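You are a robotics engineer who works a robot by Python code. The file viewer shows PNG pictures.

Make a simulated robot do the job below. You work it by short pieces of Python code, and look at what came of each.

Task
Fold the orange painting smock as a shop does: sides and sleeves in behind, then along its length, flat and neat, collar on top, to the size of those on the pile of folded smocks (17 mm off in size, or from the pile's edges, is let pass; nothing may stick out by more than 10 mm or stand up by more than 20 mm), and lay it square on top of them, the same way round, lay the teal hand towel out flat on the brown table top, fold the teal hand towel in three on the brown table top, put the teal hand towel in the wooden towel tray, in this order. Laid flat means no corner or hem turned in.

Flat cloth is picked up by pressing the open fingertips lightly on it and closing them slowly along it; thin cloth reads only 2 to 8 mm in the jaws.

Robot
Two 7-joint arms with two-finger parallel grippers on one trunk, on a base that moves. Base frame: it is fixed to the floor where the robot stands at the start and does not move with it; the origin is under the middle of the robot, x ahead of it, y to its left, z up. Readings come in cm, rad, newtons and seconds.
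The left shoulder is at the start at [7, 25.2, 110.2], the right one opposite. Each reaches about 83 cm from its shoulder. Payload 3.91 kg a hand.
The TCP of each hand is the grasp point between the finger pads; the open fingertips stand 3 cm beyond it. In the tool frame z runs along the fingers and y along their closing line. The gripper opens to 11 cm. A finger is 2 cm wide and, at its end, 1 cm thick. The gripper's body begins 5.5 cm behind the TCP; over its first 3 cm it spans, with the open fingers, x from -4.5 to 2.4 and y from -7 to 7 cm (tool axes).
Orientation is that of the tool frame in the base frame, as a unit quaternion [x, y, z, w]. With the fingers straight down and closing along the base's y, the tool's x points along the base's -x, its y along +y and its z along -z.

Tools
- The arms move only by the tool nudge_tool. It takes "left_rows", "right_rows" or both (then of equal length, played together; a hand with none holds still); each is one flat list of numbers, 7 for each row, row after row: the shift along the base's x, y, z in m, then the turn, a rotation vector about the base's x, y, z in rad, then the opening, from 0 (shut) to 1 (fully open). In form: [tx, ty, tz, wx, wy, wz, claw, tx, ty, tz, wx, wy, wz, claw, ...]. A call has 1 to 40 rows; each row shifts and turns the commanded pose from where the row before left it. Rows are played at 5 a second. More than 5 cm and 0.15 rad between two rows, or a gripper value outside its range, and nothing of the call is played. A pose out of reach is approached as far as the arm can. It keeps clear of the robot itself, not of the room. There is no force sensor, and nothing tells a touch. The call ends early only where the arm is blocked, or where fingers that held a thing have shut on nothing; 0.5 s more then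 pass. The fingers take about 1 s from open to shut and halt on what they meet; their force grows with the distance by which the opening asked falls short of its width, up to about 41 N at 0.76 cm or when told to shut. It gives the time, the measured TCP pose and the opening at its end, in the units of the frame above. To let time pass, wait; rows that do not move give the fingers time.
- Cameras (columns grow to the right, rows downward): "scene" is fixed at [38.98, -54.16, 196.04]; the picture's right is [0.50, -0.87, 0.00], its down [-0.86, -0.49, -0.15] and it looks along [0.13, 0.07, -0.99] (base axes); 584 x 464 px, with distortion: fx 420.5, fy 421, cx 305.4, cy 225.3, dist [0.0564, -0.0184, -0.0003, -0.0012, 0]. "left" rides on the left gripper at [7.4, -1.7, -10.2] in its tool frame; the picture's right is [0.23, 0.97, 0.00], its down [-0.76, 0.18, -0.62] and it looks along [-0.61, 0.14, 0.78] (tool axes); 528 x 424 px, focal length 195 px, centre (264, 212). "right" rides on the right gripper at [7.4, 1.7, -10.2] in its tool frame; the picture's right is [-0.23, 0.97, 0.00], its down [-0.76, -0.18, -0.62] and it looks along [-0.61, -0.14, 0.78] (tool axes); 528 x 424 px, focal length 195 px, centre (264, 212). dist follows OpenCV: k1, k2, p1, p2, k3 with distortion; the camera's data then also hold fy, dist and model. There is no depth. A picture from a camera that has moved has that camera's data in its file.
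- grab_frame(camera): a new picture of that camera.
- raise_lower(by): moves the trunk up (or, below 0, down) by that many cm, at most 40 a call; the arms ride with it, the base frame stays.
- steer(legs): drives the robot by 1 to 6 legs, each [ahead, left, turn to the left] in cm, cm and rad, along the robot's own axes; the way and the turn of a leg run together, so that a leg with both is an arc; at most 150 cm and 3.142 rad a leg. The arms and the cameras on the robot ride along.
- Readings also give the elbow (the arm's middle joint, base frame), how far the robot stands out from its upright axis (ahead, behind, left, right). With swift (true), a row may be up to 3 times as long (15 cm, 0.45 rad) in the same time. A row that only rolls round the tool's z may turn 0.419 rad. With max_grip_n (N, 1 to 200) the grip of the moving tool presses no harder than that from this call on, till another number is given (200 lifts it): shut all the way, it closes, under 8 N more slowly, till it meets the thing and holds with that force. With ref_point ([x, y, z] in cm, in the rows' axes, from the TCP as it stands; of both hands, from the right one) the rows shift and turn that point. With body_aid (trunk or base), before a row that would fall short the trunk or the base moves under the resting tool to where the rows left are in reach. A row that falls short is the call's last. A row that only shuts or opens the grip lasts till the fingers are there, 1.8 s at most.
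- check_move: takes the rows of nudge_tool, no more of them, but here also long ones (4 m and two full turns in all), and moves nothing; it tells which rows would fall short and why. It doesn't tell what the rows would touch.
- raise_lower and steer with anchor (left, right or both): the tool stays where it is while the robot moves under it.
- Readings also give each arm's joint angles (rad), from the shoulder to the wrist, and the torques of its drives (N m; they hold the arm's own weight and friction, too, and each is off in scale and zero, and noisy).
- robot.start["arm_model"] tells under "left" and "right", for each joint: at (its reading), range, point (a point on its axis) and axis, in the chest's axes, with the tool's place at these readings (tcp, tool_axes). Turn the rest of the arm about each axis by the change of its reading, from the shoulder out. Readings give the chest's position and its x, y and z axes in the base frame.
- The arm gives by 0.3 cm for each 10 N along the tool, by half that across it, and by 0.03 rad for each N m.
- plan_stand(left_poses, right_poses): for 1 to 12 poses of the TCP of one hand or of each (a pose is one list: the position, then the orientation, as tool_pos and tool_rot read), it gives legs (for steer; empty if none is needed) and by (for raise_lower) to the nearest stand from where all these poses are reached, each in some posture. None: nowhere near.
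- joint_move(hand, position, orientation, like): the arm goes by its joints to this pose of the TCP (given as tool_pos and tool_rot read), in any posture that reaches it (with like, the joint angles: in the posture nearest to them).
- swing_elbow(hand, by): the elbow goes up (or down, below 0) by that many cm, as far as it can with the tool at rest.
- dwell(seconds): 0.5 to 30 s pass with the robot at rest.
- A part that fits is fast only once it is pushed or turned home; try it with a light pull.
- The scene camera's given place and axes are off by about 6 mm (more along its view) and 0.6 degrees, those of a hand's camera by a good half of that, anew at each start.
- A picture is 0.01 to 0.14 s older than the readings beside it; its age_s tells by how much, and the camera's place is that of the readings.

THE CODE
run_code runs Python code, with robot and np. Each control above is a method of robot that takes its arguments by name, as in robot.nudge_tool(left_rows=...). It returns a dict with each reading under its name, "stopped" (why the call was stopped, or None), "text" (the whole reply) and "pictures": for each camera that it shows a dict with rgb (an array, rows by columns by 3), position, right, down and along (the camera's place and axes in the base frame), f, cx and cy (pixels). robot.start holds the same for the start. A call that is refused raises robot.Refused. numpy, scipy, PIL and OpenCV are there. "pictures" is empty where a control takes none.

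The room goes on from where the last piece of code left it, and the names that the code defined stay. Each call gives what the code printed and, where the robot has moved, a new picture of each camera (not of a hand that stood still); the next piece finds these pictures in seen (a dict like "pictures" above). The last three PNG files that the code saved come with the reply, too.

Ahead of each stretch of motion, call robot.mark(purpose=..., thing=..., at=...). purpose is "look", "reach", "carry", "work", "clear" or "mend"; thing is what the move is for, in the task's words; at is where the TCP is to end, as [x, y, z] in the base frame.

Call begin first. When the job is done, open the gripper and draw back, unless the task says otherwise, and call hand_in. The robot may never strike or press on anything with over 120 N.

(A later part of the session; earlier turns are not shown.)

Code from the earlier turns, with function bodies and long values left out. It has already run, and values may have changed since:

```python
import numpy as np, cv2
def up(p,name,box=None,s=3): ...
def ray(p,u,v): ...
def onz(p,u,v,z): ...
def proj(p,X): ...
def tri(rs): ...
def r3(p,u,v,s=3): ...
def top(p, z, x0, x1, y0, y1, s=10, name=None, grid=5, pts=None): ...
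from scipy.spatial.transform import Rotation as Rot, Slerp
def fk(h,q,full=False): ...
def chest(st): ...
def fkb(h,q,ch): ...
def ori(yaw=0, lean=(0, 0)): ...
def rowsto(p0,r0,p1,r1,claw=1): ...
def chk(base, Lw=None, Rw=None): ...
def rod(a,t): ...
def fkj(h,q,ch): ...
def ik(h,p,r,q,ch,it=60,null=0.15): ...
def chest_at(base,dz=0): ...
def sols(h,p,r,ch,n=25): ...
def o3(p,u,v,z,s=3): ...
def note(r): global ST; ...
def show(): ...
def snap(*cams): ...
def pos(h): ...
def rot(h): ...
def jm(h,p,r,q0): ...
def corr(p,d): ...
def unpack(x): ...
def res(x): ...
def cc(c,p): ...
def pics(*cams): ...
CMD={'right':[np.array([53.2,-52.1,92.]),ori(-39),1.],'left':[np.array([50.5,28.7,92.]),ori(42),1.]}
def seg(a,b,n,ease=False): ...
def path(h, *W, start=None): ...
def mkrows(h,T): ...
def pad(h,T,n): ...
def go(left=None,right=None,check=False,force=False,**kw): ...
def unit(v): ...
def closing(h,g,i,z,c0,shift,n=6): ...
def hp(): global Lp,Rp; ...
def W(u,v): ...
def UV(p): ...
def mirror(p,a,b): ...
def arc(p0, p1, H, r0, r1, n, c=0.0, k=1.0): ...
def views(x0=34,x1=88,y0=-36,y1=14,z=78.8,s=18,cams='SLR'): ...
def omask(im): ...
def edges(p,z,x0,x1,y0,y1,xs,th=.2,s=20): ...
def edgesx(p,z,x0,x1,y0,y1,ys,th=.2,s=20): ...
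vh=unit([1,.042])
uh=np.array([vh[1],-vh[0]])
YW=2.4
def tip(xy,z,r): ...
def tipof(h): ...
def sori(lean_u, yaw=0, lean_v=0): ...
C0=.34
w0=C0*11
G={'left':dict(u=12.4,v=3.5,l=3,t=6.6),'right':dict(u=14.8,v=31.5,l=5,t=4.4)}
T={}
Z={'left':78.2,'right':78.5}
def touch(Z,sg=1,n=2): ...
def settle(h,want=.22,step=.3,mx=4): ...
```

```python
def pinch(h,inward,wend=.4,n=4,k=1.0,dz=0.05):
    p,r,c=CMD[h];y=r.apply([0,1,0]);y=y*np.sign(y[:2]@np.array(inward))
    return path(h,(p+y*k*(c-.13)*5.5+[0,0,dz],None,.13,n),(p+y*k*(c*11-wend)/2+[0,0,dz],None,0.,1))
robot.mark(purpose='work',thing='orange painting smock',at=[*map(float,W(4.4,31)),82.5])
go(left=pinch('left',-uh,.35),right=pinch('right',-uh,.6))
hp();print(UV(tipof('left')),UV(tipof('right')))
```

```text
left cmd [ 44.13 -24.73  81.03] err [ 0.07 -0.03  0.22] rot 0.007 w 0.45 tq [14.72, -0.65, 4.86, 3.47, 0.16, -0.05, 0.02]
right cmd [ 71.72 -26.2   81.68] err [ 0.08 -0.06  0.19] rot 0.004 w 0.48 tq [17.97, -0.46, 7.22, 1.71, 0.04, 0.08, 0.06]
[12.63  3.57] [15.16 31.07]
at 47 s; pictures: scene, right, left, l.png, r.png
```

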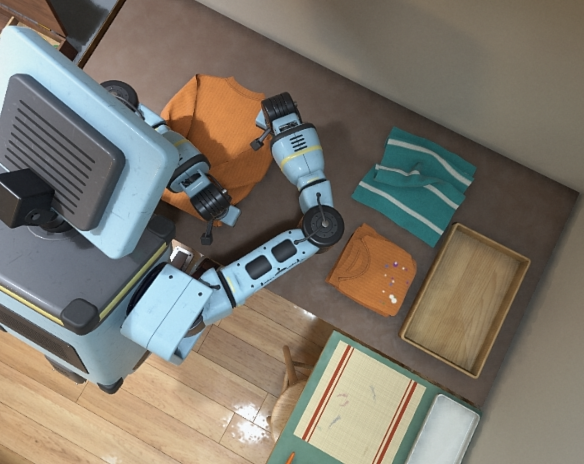

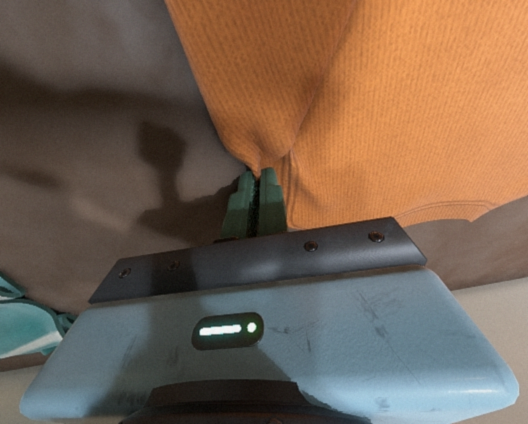

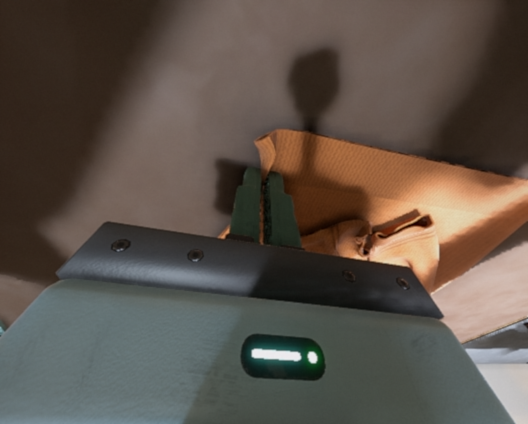

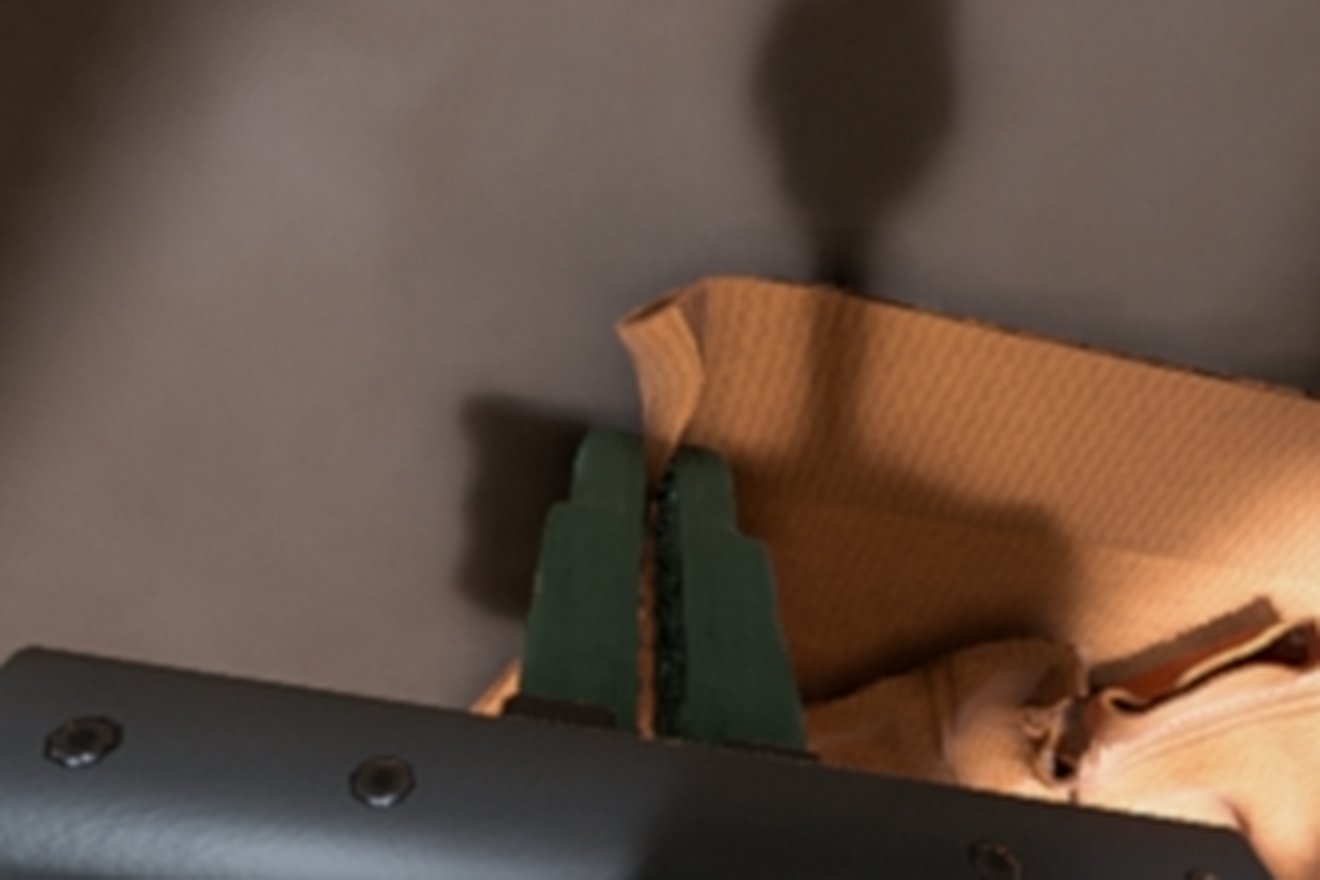

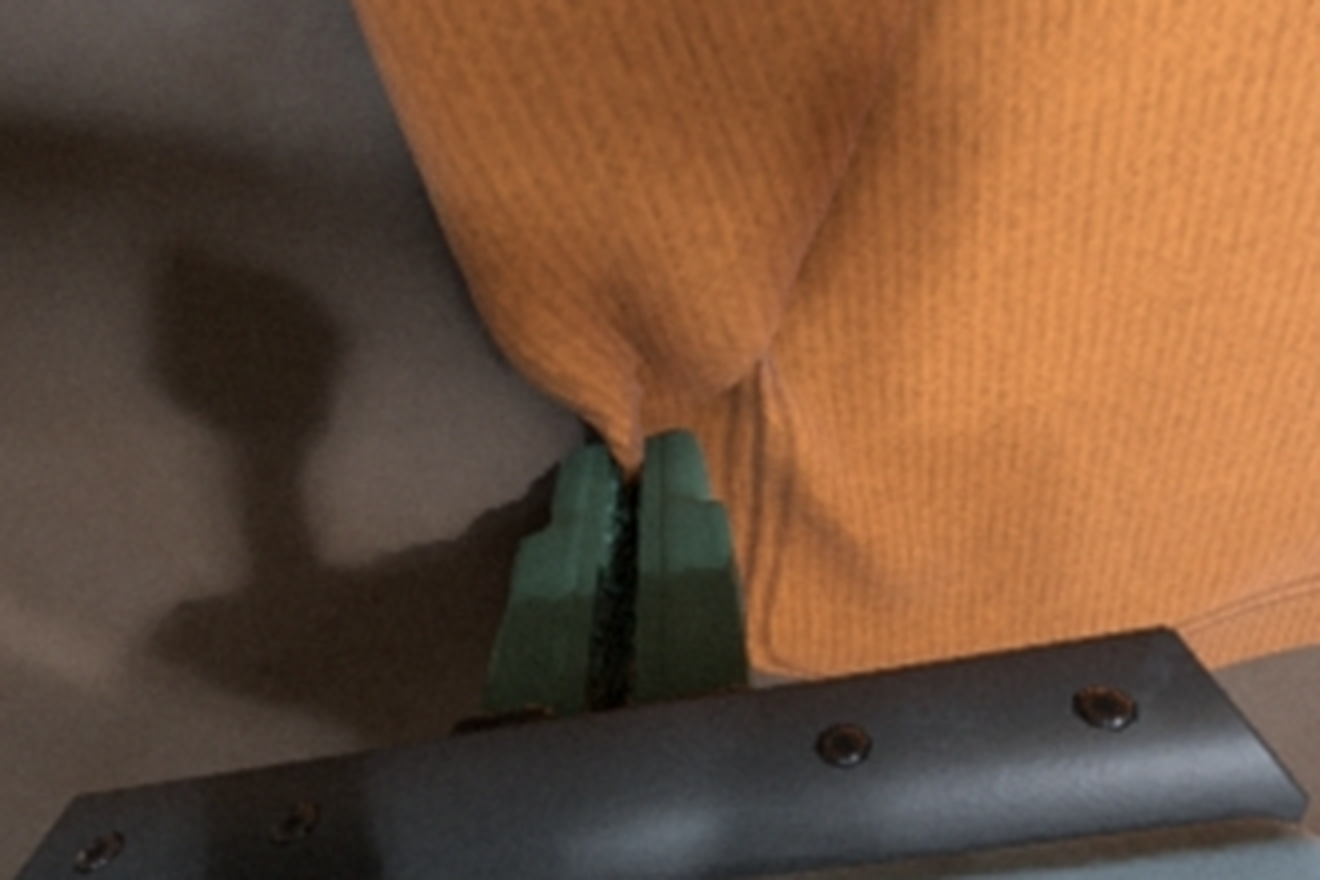

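```python
def tpath(h,pts,sg=1,yaw=0):
    # pts: (u,v,z of the fingertips, lean toward +u, claw, rows)
    out=[];a=CMD[h]
    for u,v,z,l,c,n in pts:
        r=sori(sg*l,yaw);b=[tip(W(sg*u,v),z,r),r,c]
        ta=a[0]+3*a[1].apply([0,0,1]);tb=b[0]+3*r.apply([0,0,1])
        S_=seg([ta,a[1],a[2]],[tb,r,c],n)
        out+=[[p-3*q.apply([0,0,1]),q,cl] for p,q,cl in S_];a=b
    return out
FL=tpath('left',[(12.0,3.4,80.2,-2,0,2),(10.3,3.2,81.9,-12,0,2),(8.2,3.2,82.5,-24,0,2),(6.9,3.3,81.6,-34,0,2),(6.4,3.4,80.1,-42,0,3)])
FR=tpath('right',[(14.3,31.1,81.4,1,0,2),(11.8,31.3,83.8,-6,0,2),(8.2,31.3,84.6,-15,0,2),(5.5,31.2,83.2,-23,0,2),(4.3,31.1,80.8,-30,0,3)])
go(left=FL,right=FR,check=True)
go(left=FL[:6],right=FR[:6])
Sp,Lp,Rp=pics('scene','left','right');up(Lp,'l.png',(0,0,528,300),3);up(Sp,'s.png',(120,50,320,250),6);up(Rp,'r.png',(0,0,528,300),3)
```

```text
CHECK: every row is in reach
left cmd [ 43.59 -18.99  85.24] err [0.05 0.02 0.05] rot 0.004 w 0.43 tq [16.72, -0.95, 5.64, 4.41, -0.23, 0.31, 0.09]
right cmd [ 71.68 -18.25  87.5 ] err [0.11 0.07 0.03] rot 0.004 w 0.46 tq [20.53, -1.11, 7.34, 0.34, -0.2, -0.17, 0.02]
at 50 s; pictures: scene, right, left, l.png, s.png, r.png
```

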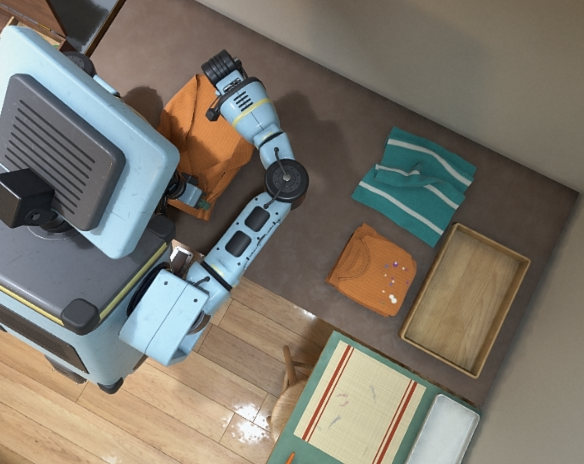

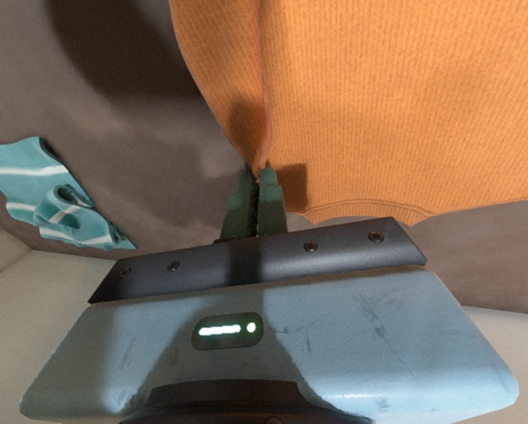

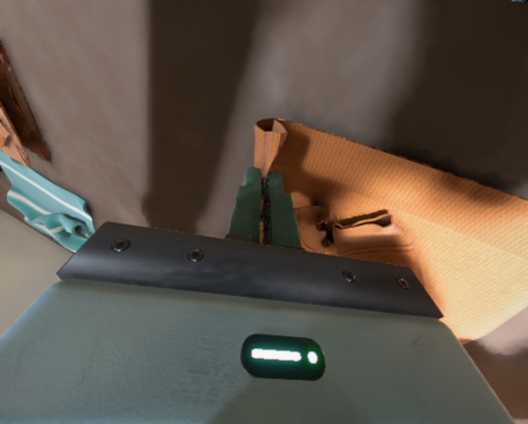

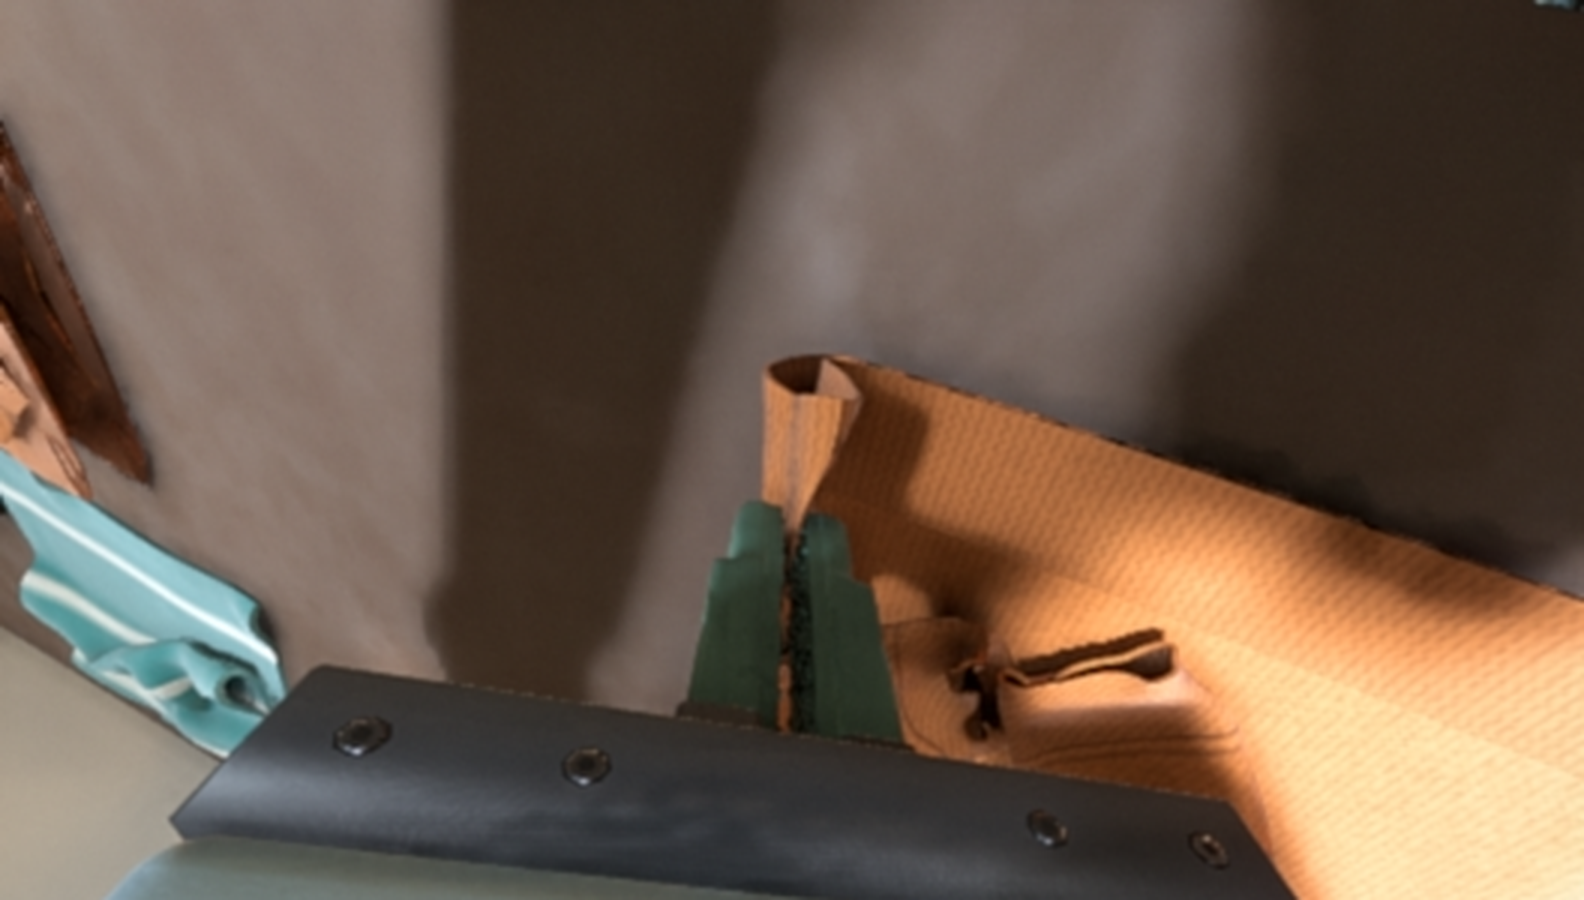

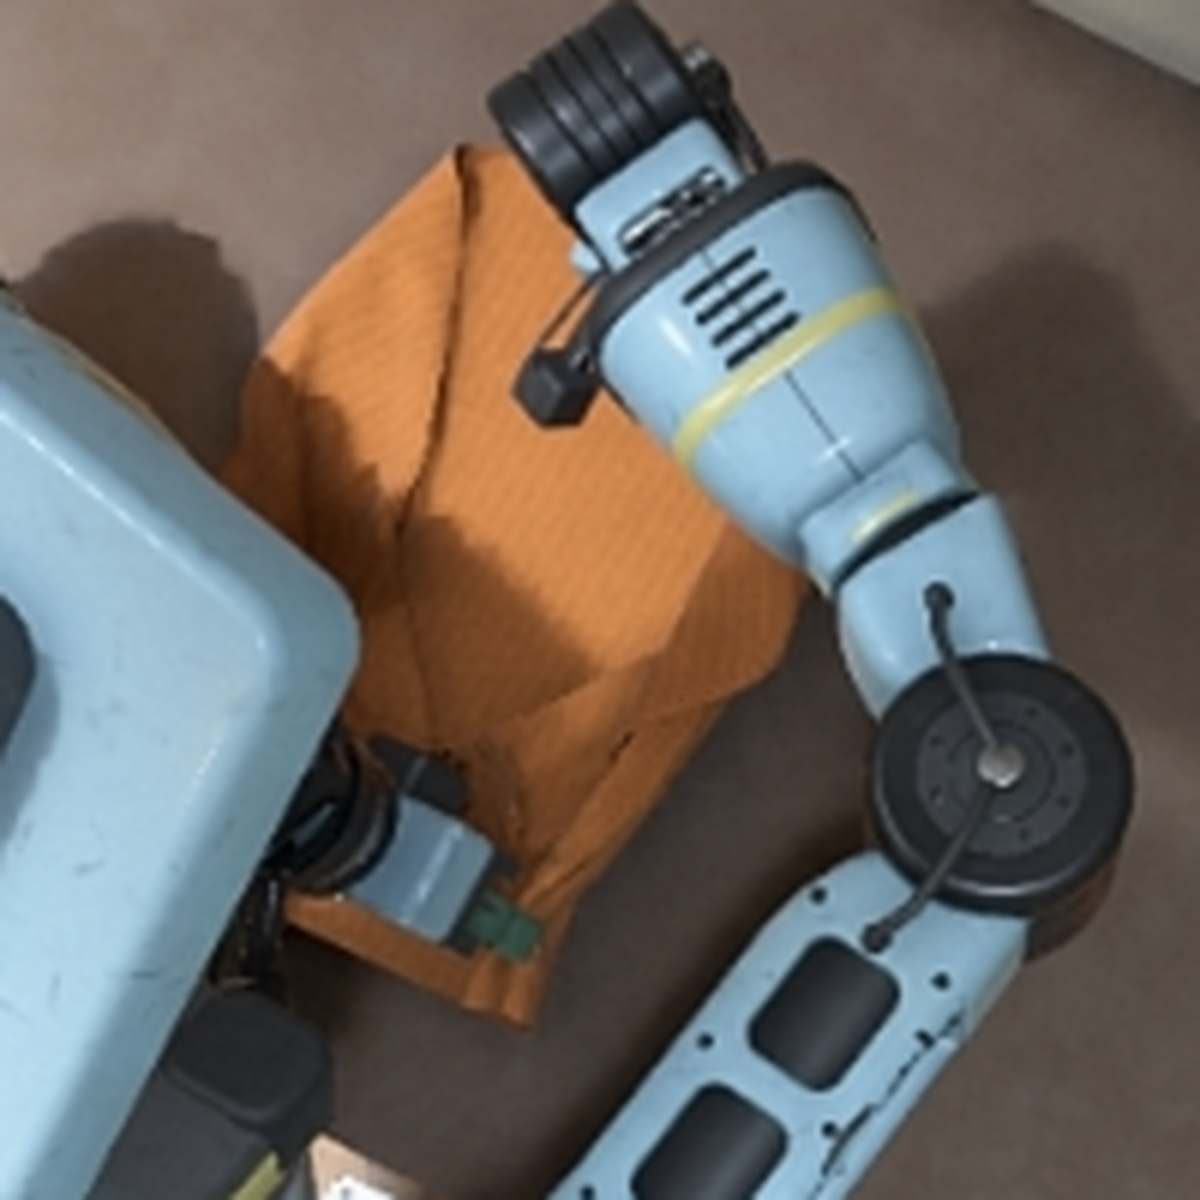

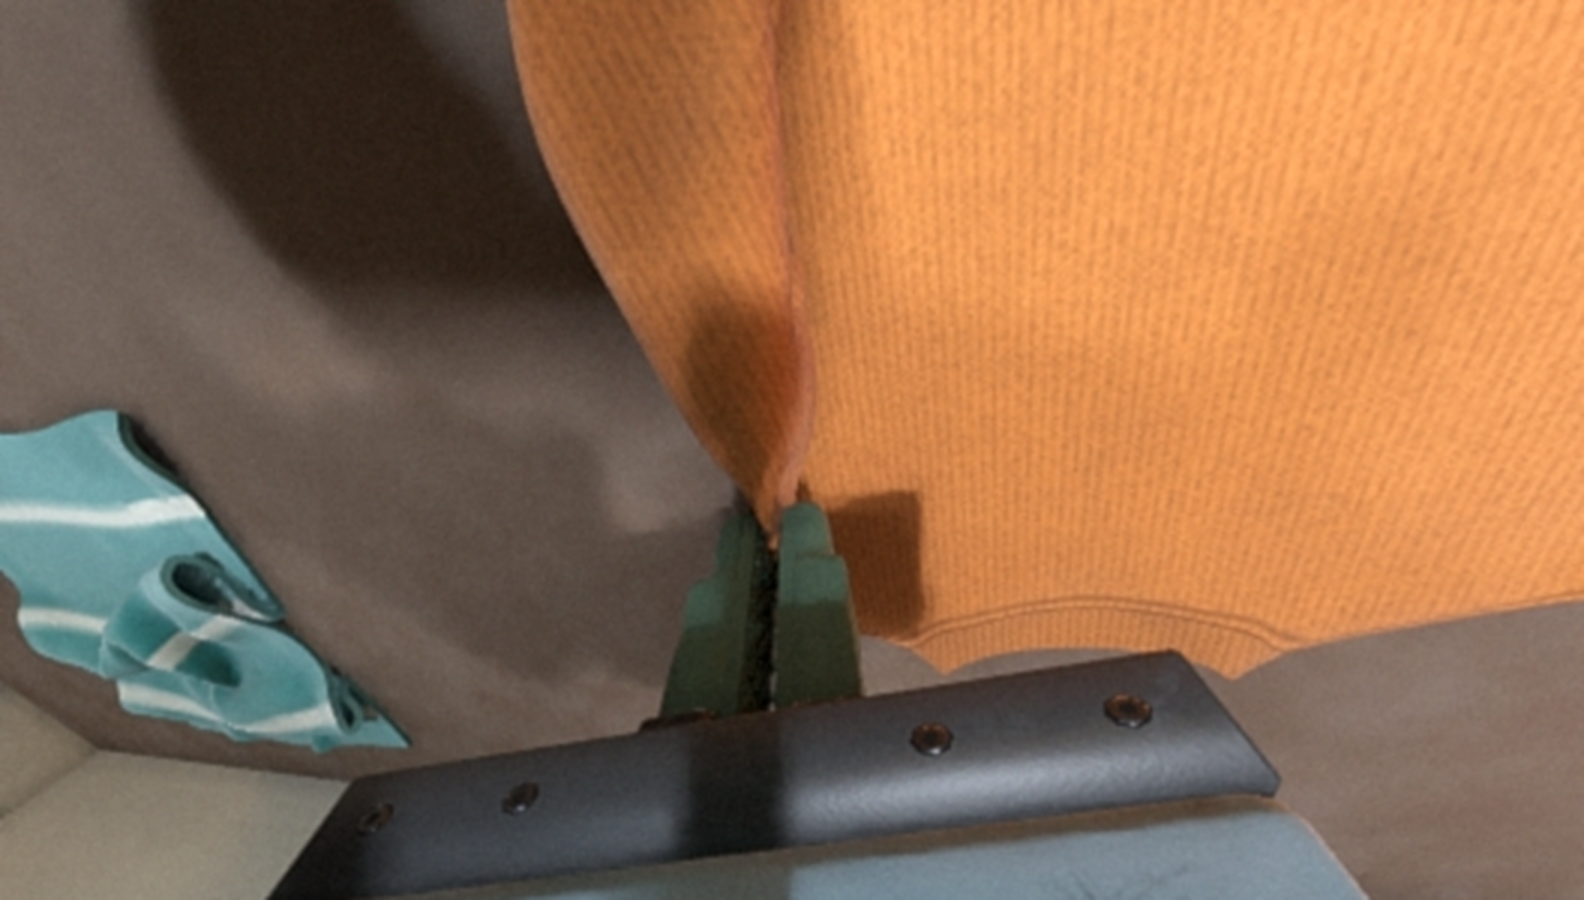

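```python
for lr,ur in[(35,4.3),(42,4.3),(50,4.3),(42,2.5)]:
    a=tpath('left',[(6.5,3.0,82.0,-45,0,3),(5.5,3.0,81.2,-62,0,3)]);b=tpath('right',[(5.5,31.5,83.5,-30,0,3),(ur,31.5,82,-lr,0,3)])
    print(lr,ur);go(left=a,right=b,check=True)
def avg(c,n=4):
    ps=[cc(c,robot.grab_frame(camera=c)['pictures'][c]) for i in range(n)];q=dict(ps[0]);q['rgb']=np.mean([p['rgb'] for p in ps],0).astype(np.uint8);return q
Sp=avg('scene');top(Sp,81,36,80,-34,-2,26,'s.png',grid=2);
```

```text
35 4.3
CHECK: every row is in reach
42 4.3
CHECK: every row is in reach
50 4.3
CHECK: right hand would fall short: row 6 (row 6: the arm would meet the robot's body; short by 0.5 cm and 0.052 rad; no clear posture reaches the last pose from here; it does with the base 10.0 cm ahead and 0.0 to the left; it does with the tool turned by [0.192, -0.105, 0.14] rad about the base axes; with body_aid the robot looks for a place from which the rows are in reach)
42 2.5
CHECK: every row is in reach
at 50 s; pictures: scene, s.png
```

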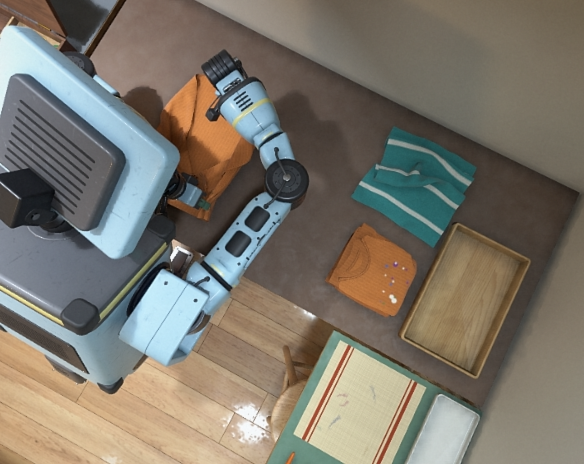

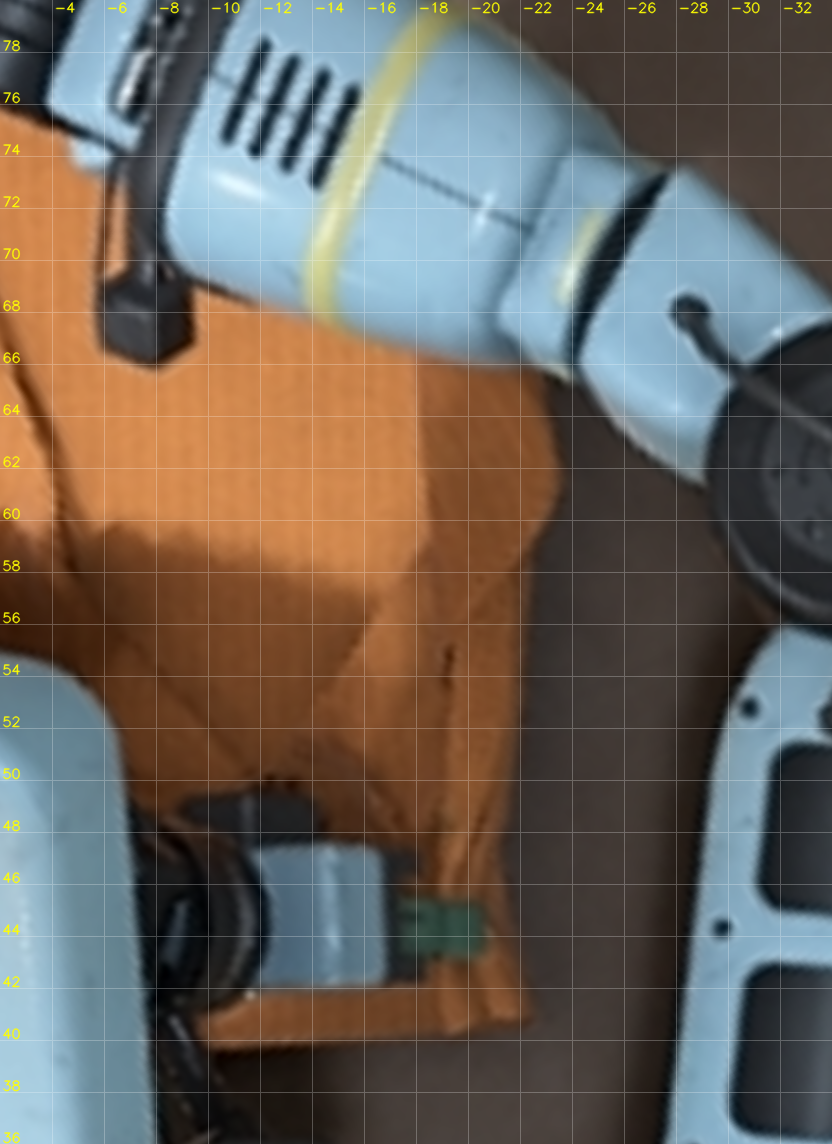

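```python
go(left=tpath('left',[(6.7,3.0,82.0,-40,0,2),(6.0,3.0,81.2,-50,0,2)]),right=tpath('right',[(5.5,31.5,83.6,-30,0,2),(3.6,31.5,82.2,-42,0,2)]))
Sp,Lp,Rp=pics('scene','left','right');up(Lp,'l.png',(0,0,528,300),3);top(avg('scene'),81,36,80,-34,-2,26,'s.png',grid=2);up(Rp,'r.png',(0,0,528,300),3)
```

```text
left cmd [ 43.25 -15.72  83.13] err [ 0.04 -0.02  0.08] rot 0.007 w 0.4 tq [14.2, -0.2, 4.98, 7.36, -0.34, 0.69, 0.02]
right cmd [ 71.64 -12.42  84.43] err [0.11 0.1  0.06] rot 0.007 w 0.32 tq [20.59, -0.73, 4.61, -1.38, -0.39, -0.57, 0.02]
at 51 s; pictures: scene, right, left, l.png, s.png, r.png
```

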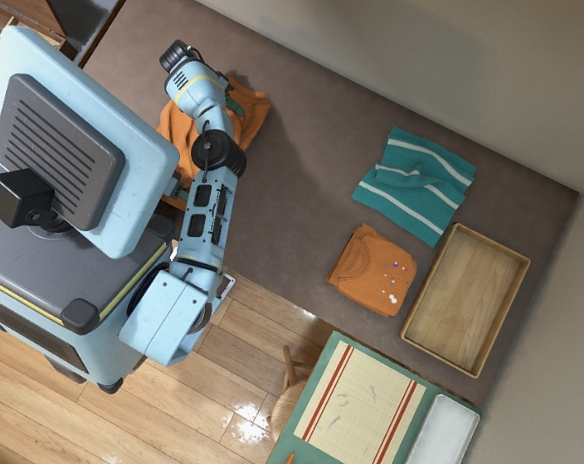

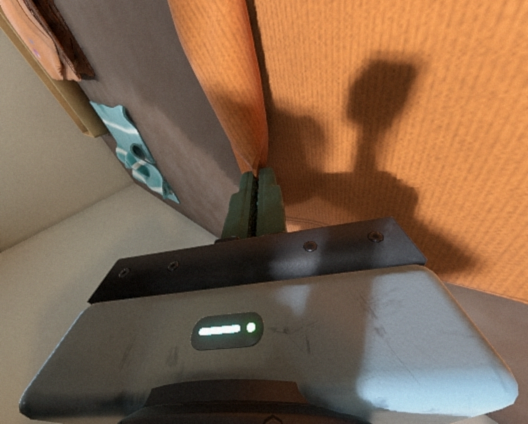

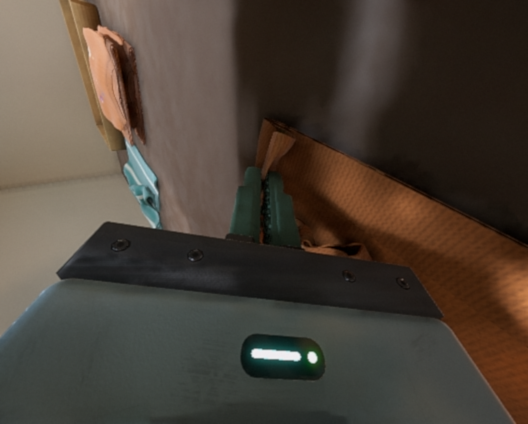

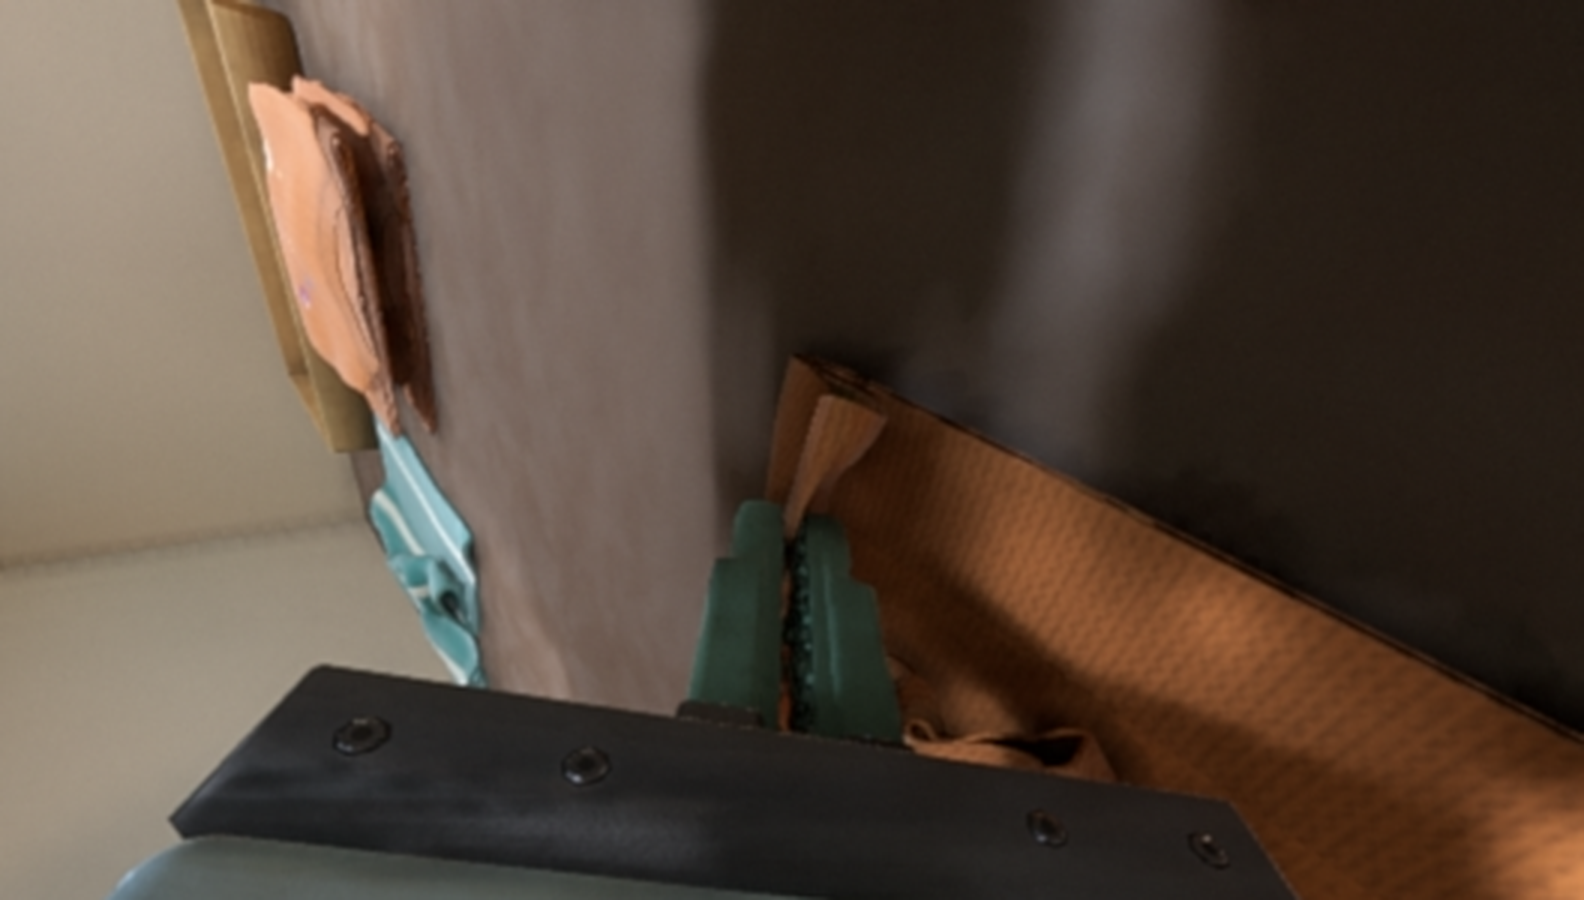

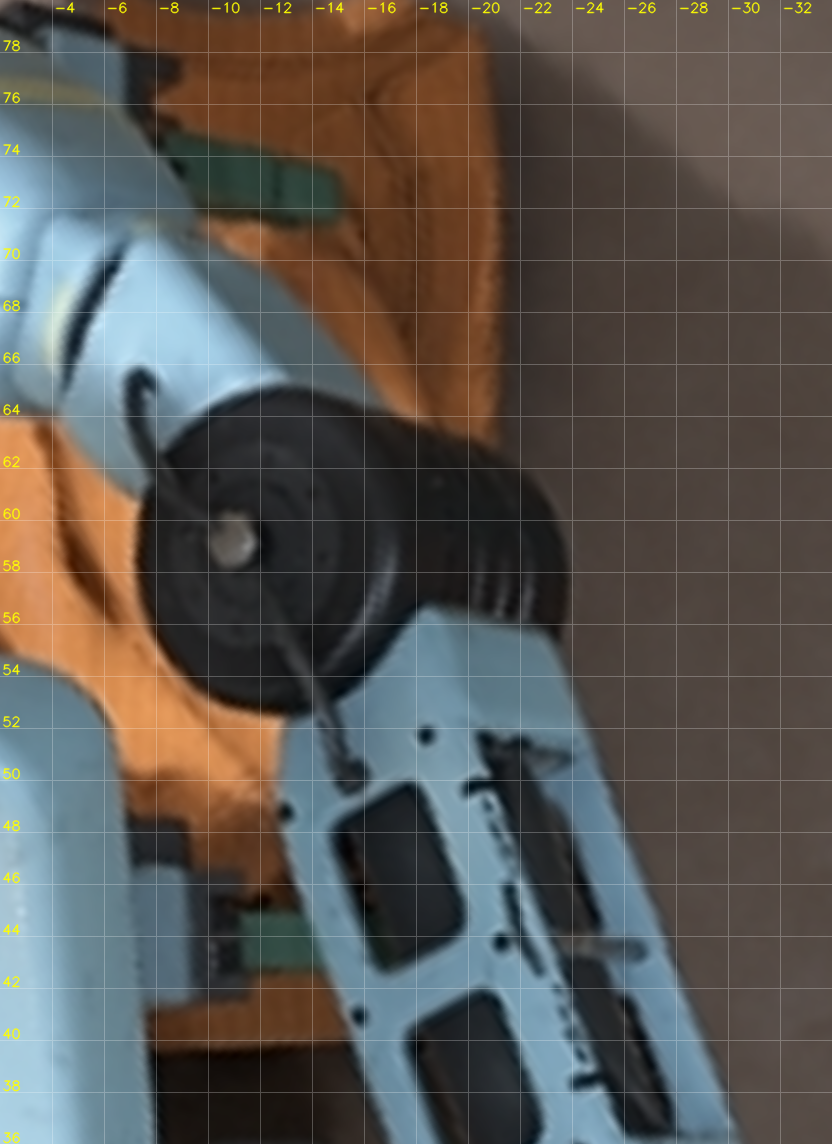

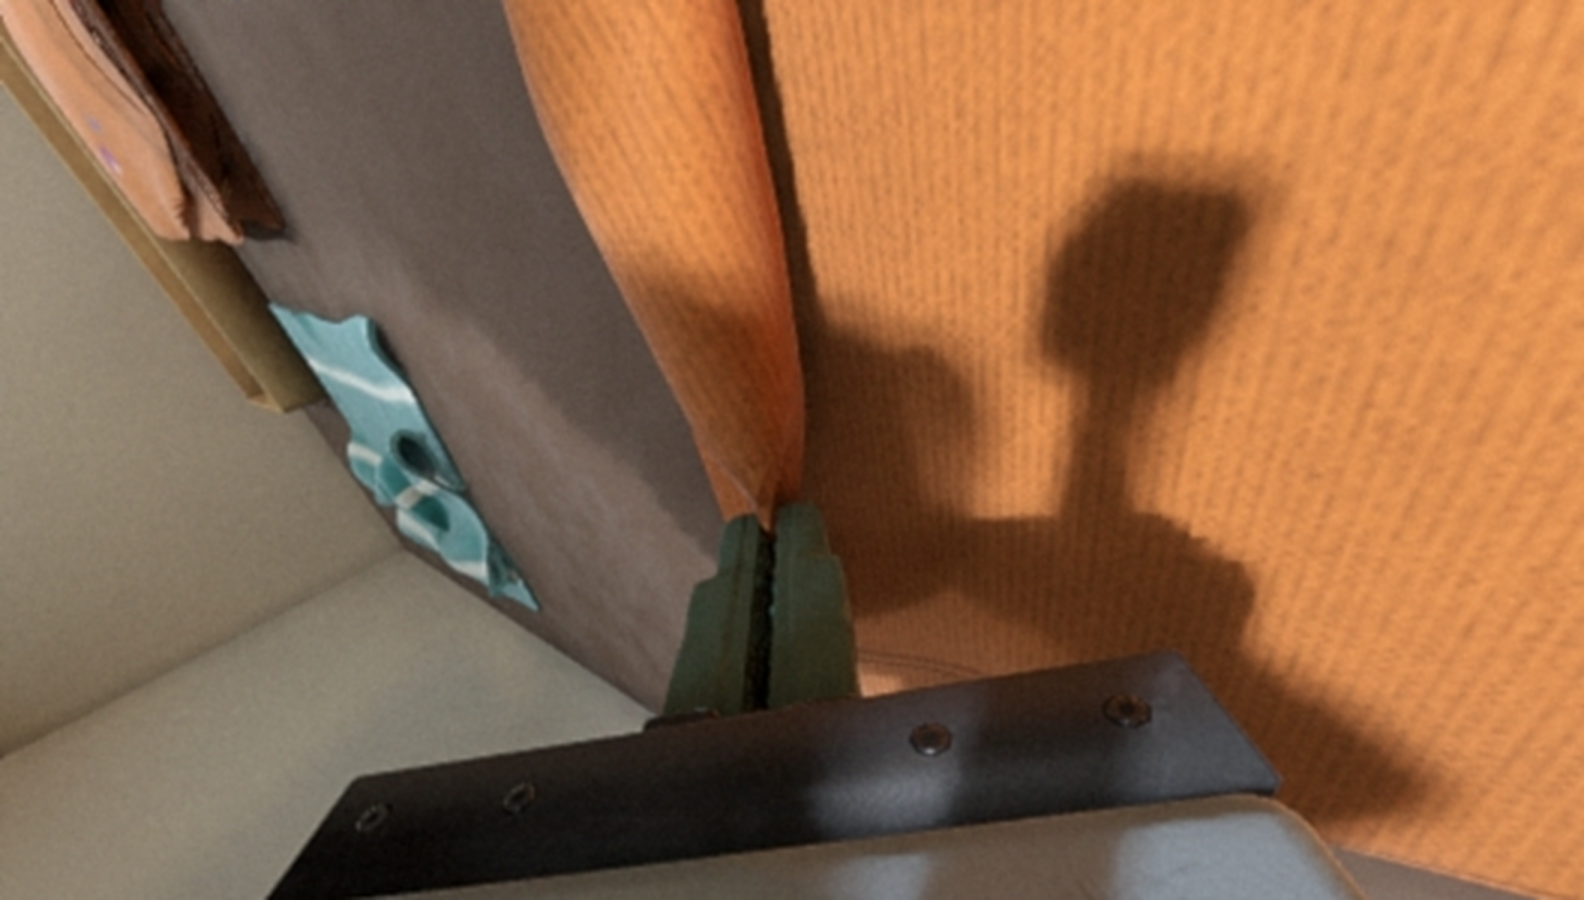

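```python
def px(p,u,v,z,s=3,off=(0,0)): return onz(p,(u+.5)/s-.5+off[0],(v+.5)/s-.5+off[1],z)
for z in (78.3,78.8,79.5): print(z,'hem fold corner',UV(px(Lp,795,355,z)),UV(px(Lp,768,495,z)))
print('hem line',UV(px(Lp,1000,452,78.3)),UV(px(Lp,1500,700,78.3)))
Sp=avg('scene')
for z in (79,79.5):
    for uv in [(79*0+497,200),(500,400),(487,30)]:
        X=np.array([80-uv[1]/26,-2-uv[0]/26,81]);q=proj(Sp,X)[0];print(z,UV(onz(Sp,q[0],q[1],z)))
```

```text
78.3 hem fold corner [10.42  0.12] [10.24  4.55]
78.8 hem fold corner [ 9.89 -0.05] [9.72 4.21]
79.5 hem fold corner [ 9.15 -0.29] [8.99 3.73]
hem line [ 3.16 -0.25] [-5.8  -0.55]
79 [ 9.76 32.4 ]
79 [ 9.55 24.58]
79 [ 9.65 39.07]
79.5 [ 9.9  32.25]
79.5 [ 9.69 24.46]
79.5 [ 9.78 38.89]
at 51 s; pictures: none, as the robot has not moved
```

```python
go(left=tpath('left',[(5.0,3.2,80.8,-44,0,2),(4.3,3.3,79.8,-38,0,2)]),right=tpath('right',[(2.6,31.3,81.5,-38,0,2),(2.1,31.1,80.3,-35,0,2)]))
robot.mark(purpose='clear',thing='orange painting smock',at=[*map(float,W(10,22)),91])
go(right=tpath('right',[(1.7,31.1,80.7,-35,.2,2),(-.6,31.1,81.6,-33,.22,2),(0,30,85,-22,.3,2),(9,24,89,0,.34,4)]))
Sp,Lp,Rp=pics('scene','left','right');up(Lp,'l.png',(0,0,528,300),3);top(avg('scene'),79.5,36,86,-34,8,22,'s.png',grid=2);up(Rp,'r.png',(0,0,528,300),3)
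```

```text
left cmd [ 43.5  -14.46  82.16] err [-0.    0.06  0.09] rot 0.003 w 0.42 tq [14.83, 0.51, 4.95, 6.57, -0.37, 0.56, 0.04]
right cmd [ 71.19 -11.22  82.76] err [0.09 0.   0.02] rot 0.004 w 0.32 tq [20.35, -0.98, 5.14, -0.88, -0.3, -0.45, -0.02]
right cmd [ 64.46 -20.13  92.  ] err [-0.01  0.    0.12] rot 0.005 w 3.74 tq [18.88, -0.53, 7.86, 0.02, 0.11, -0.1, 0.02]
at 56 s; pictures: scene, right, left, l.png, s.png, r.png
```

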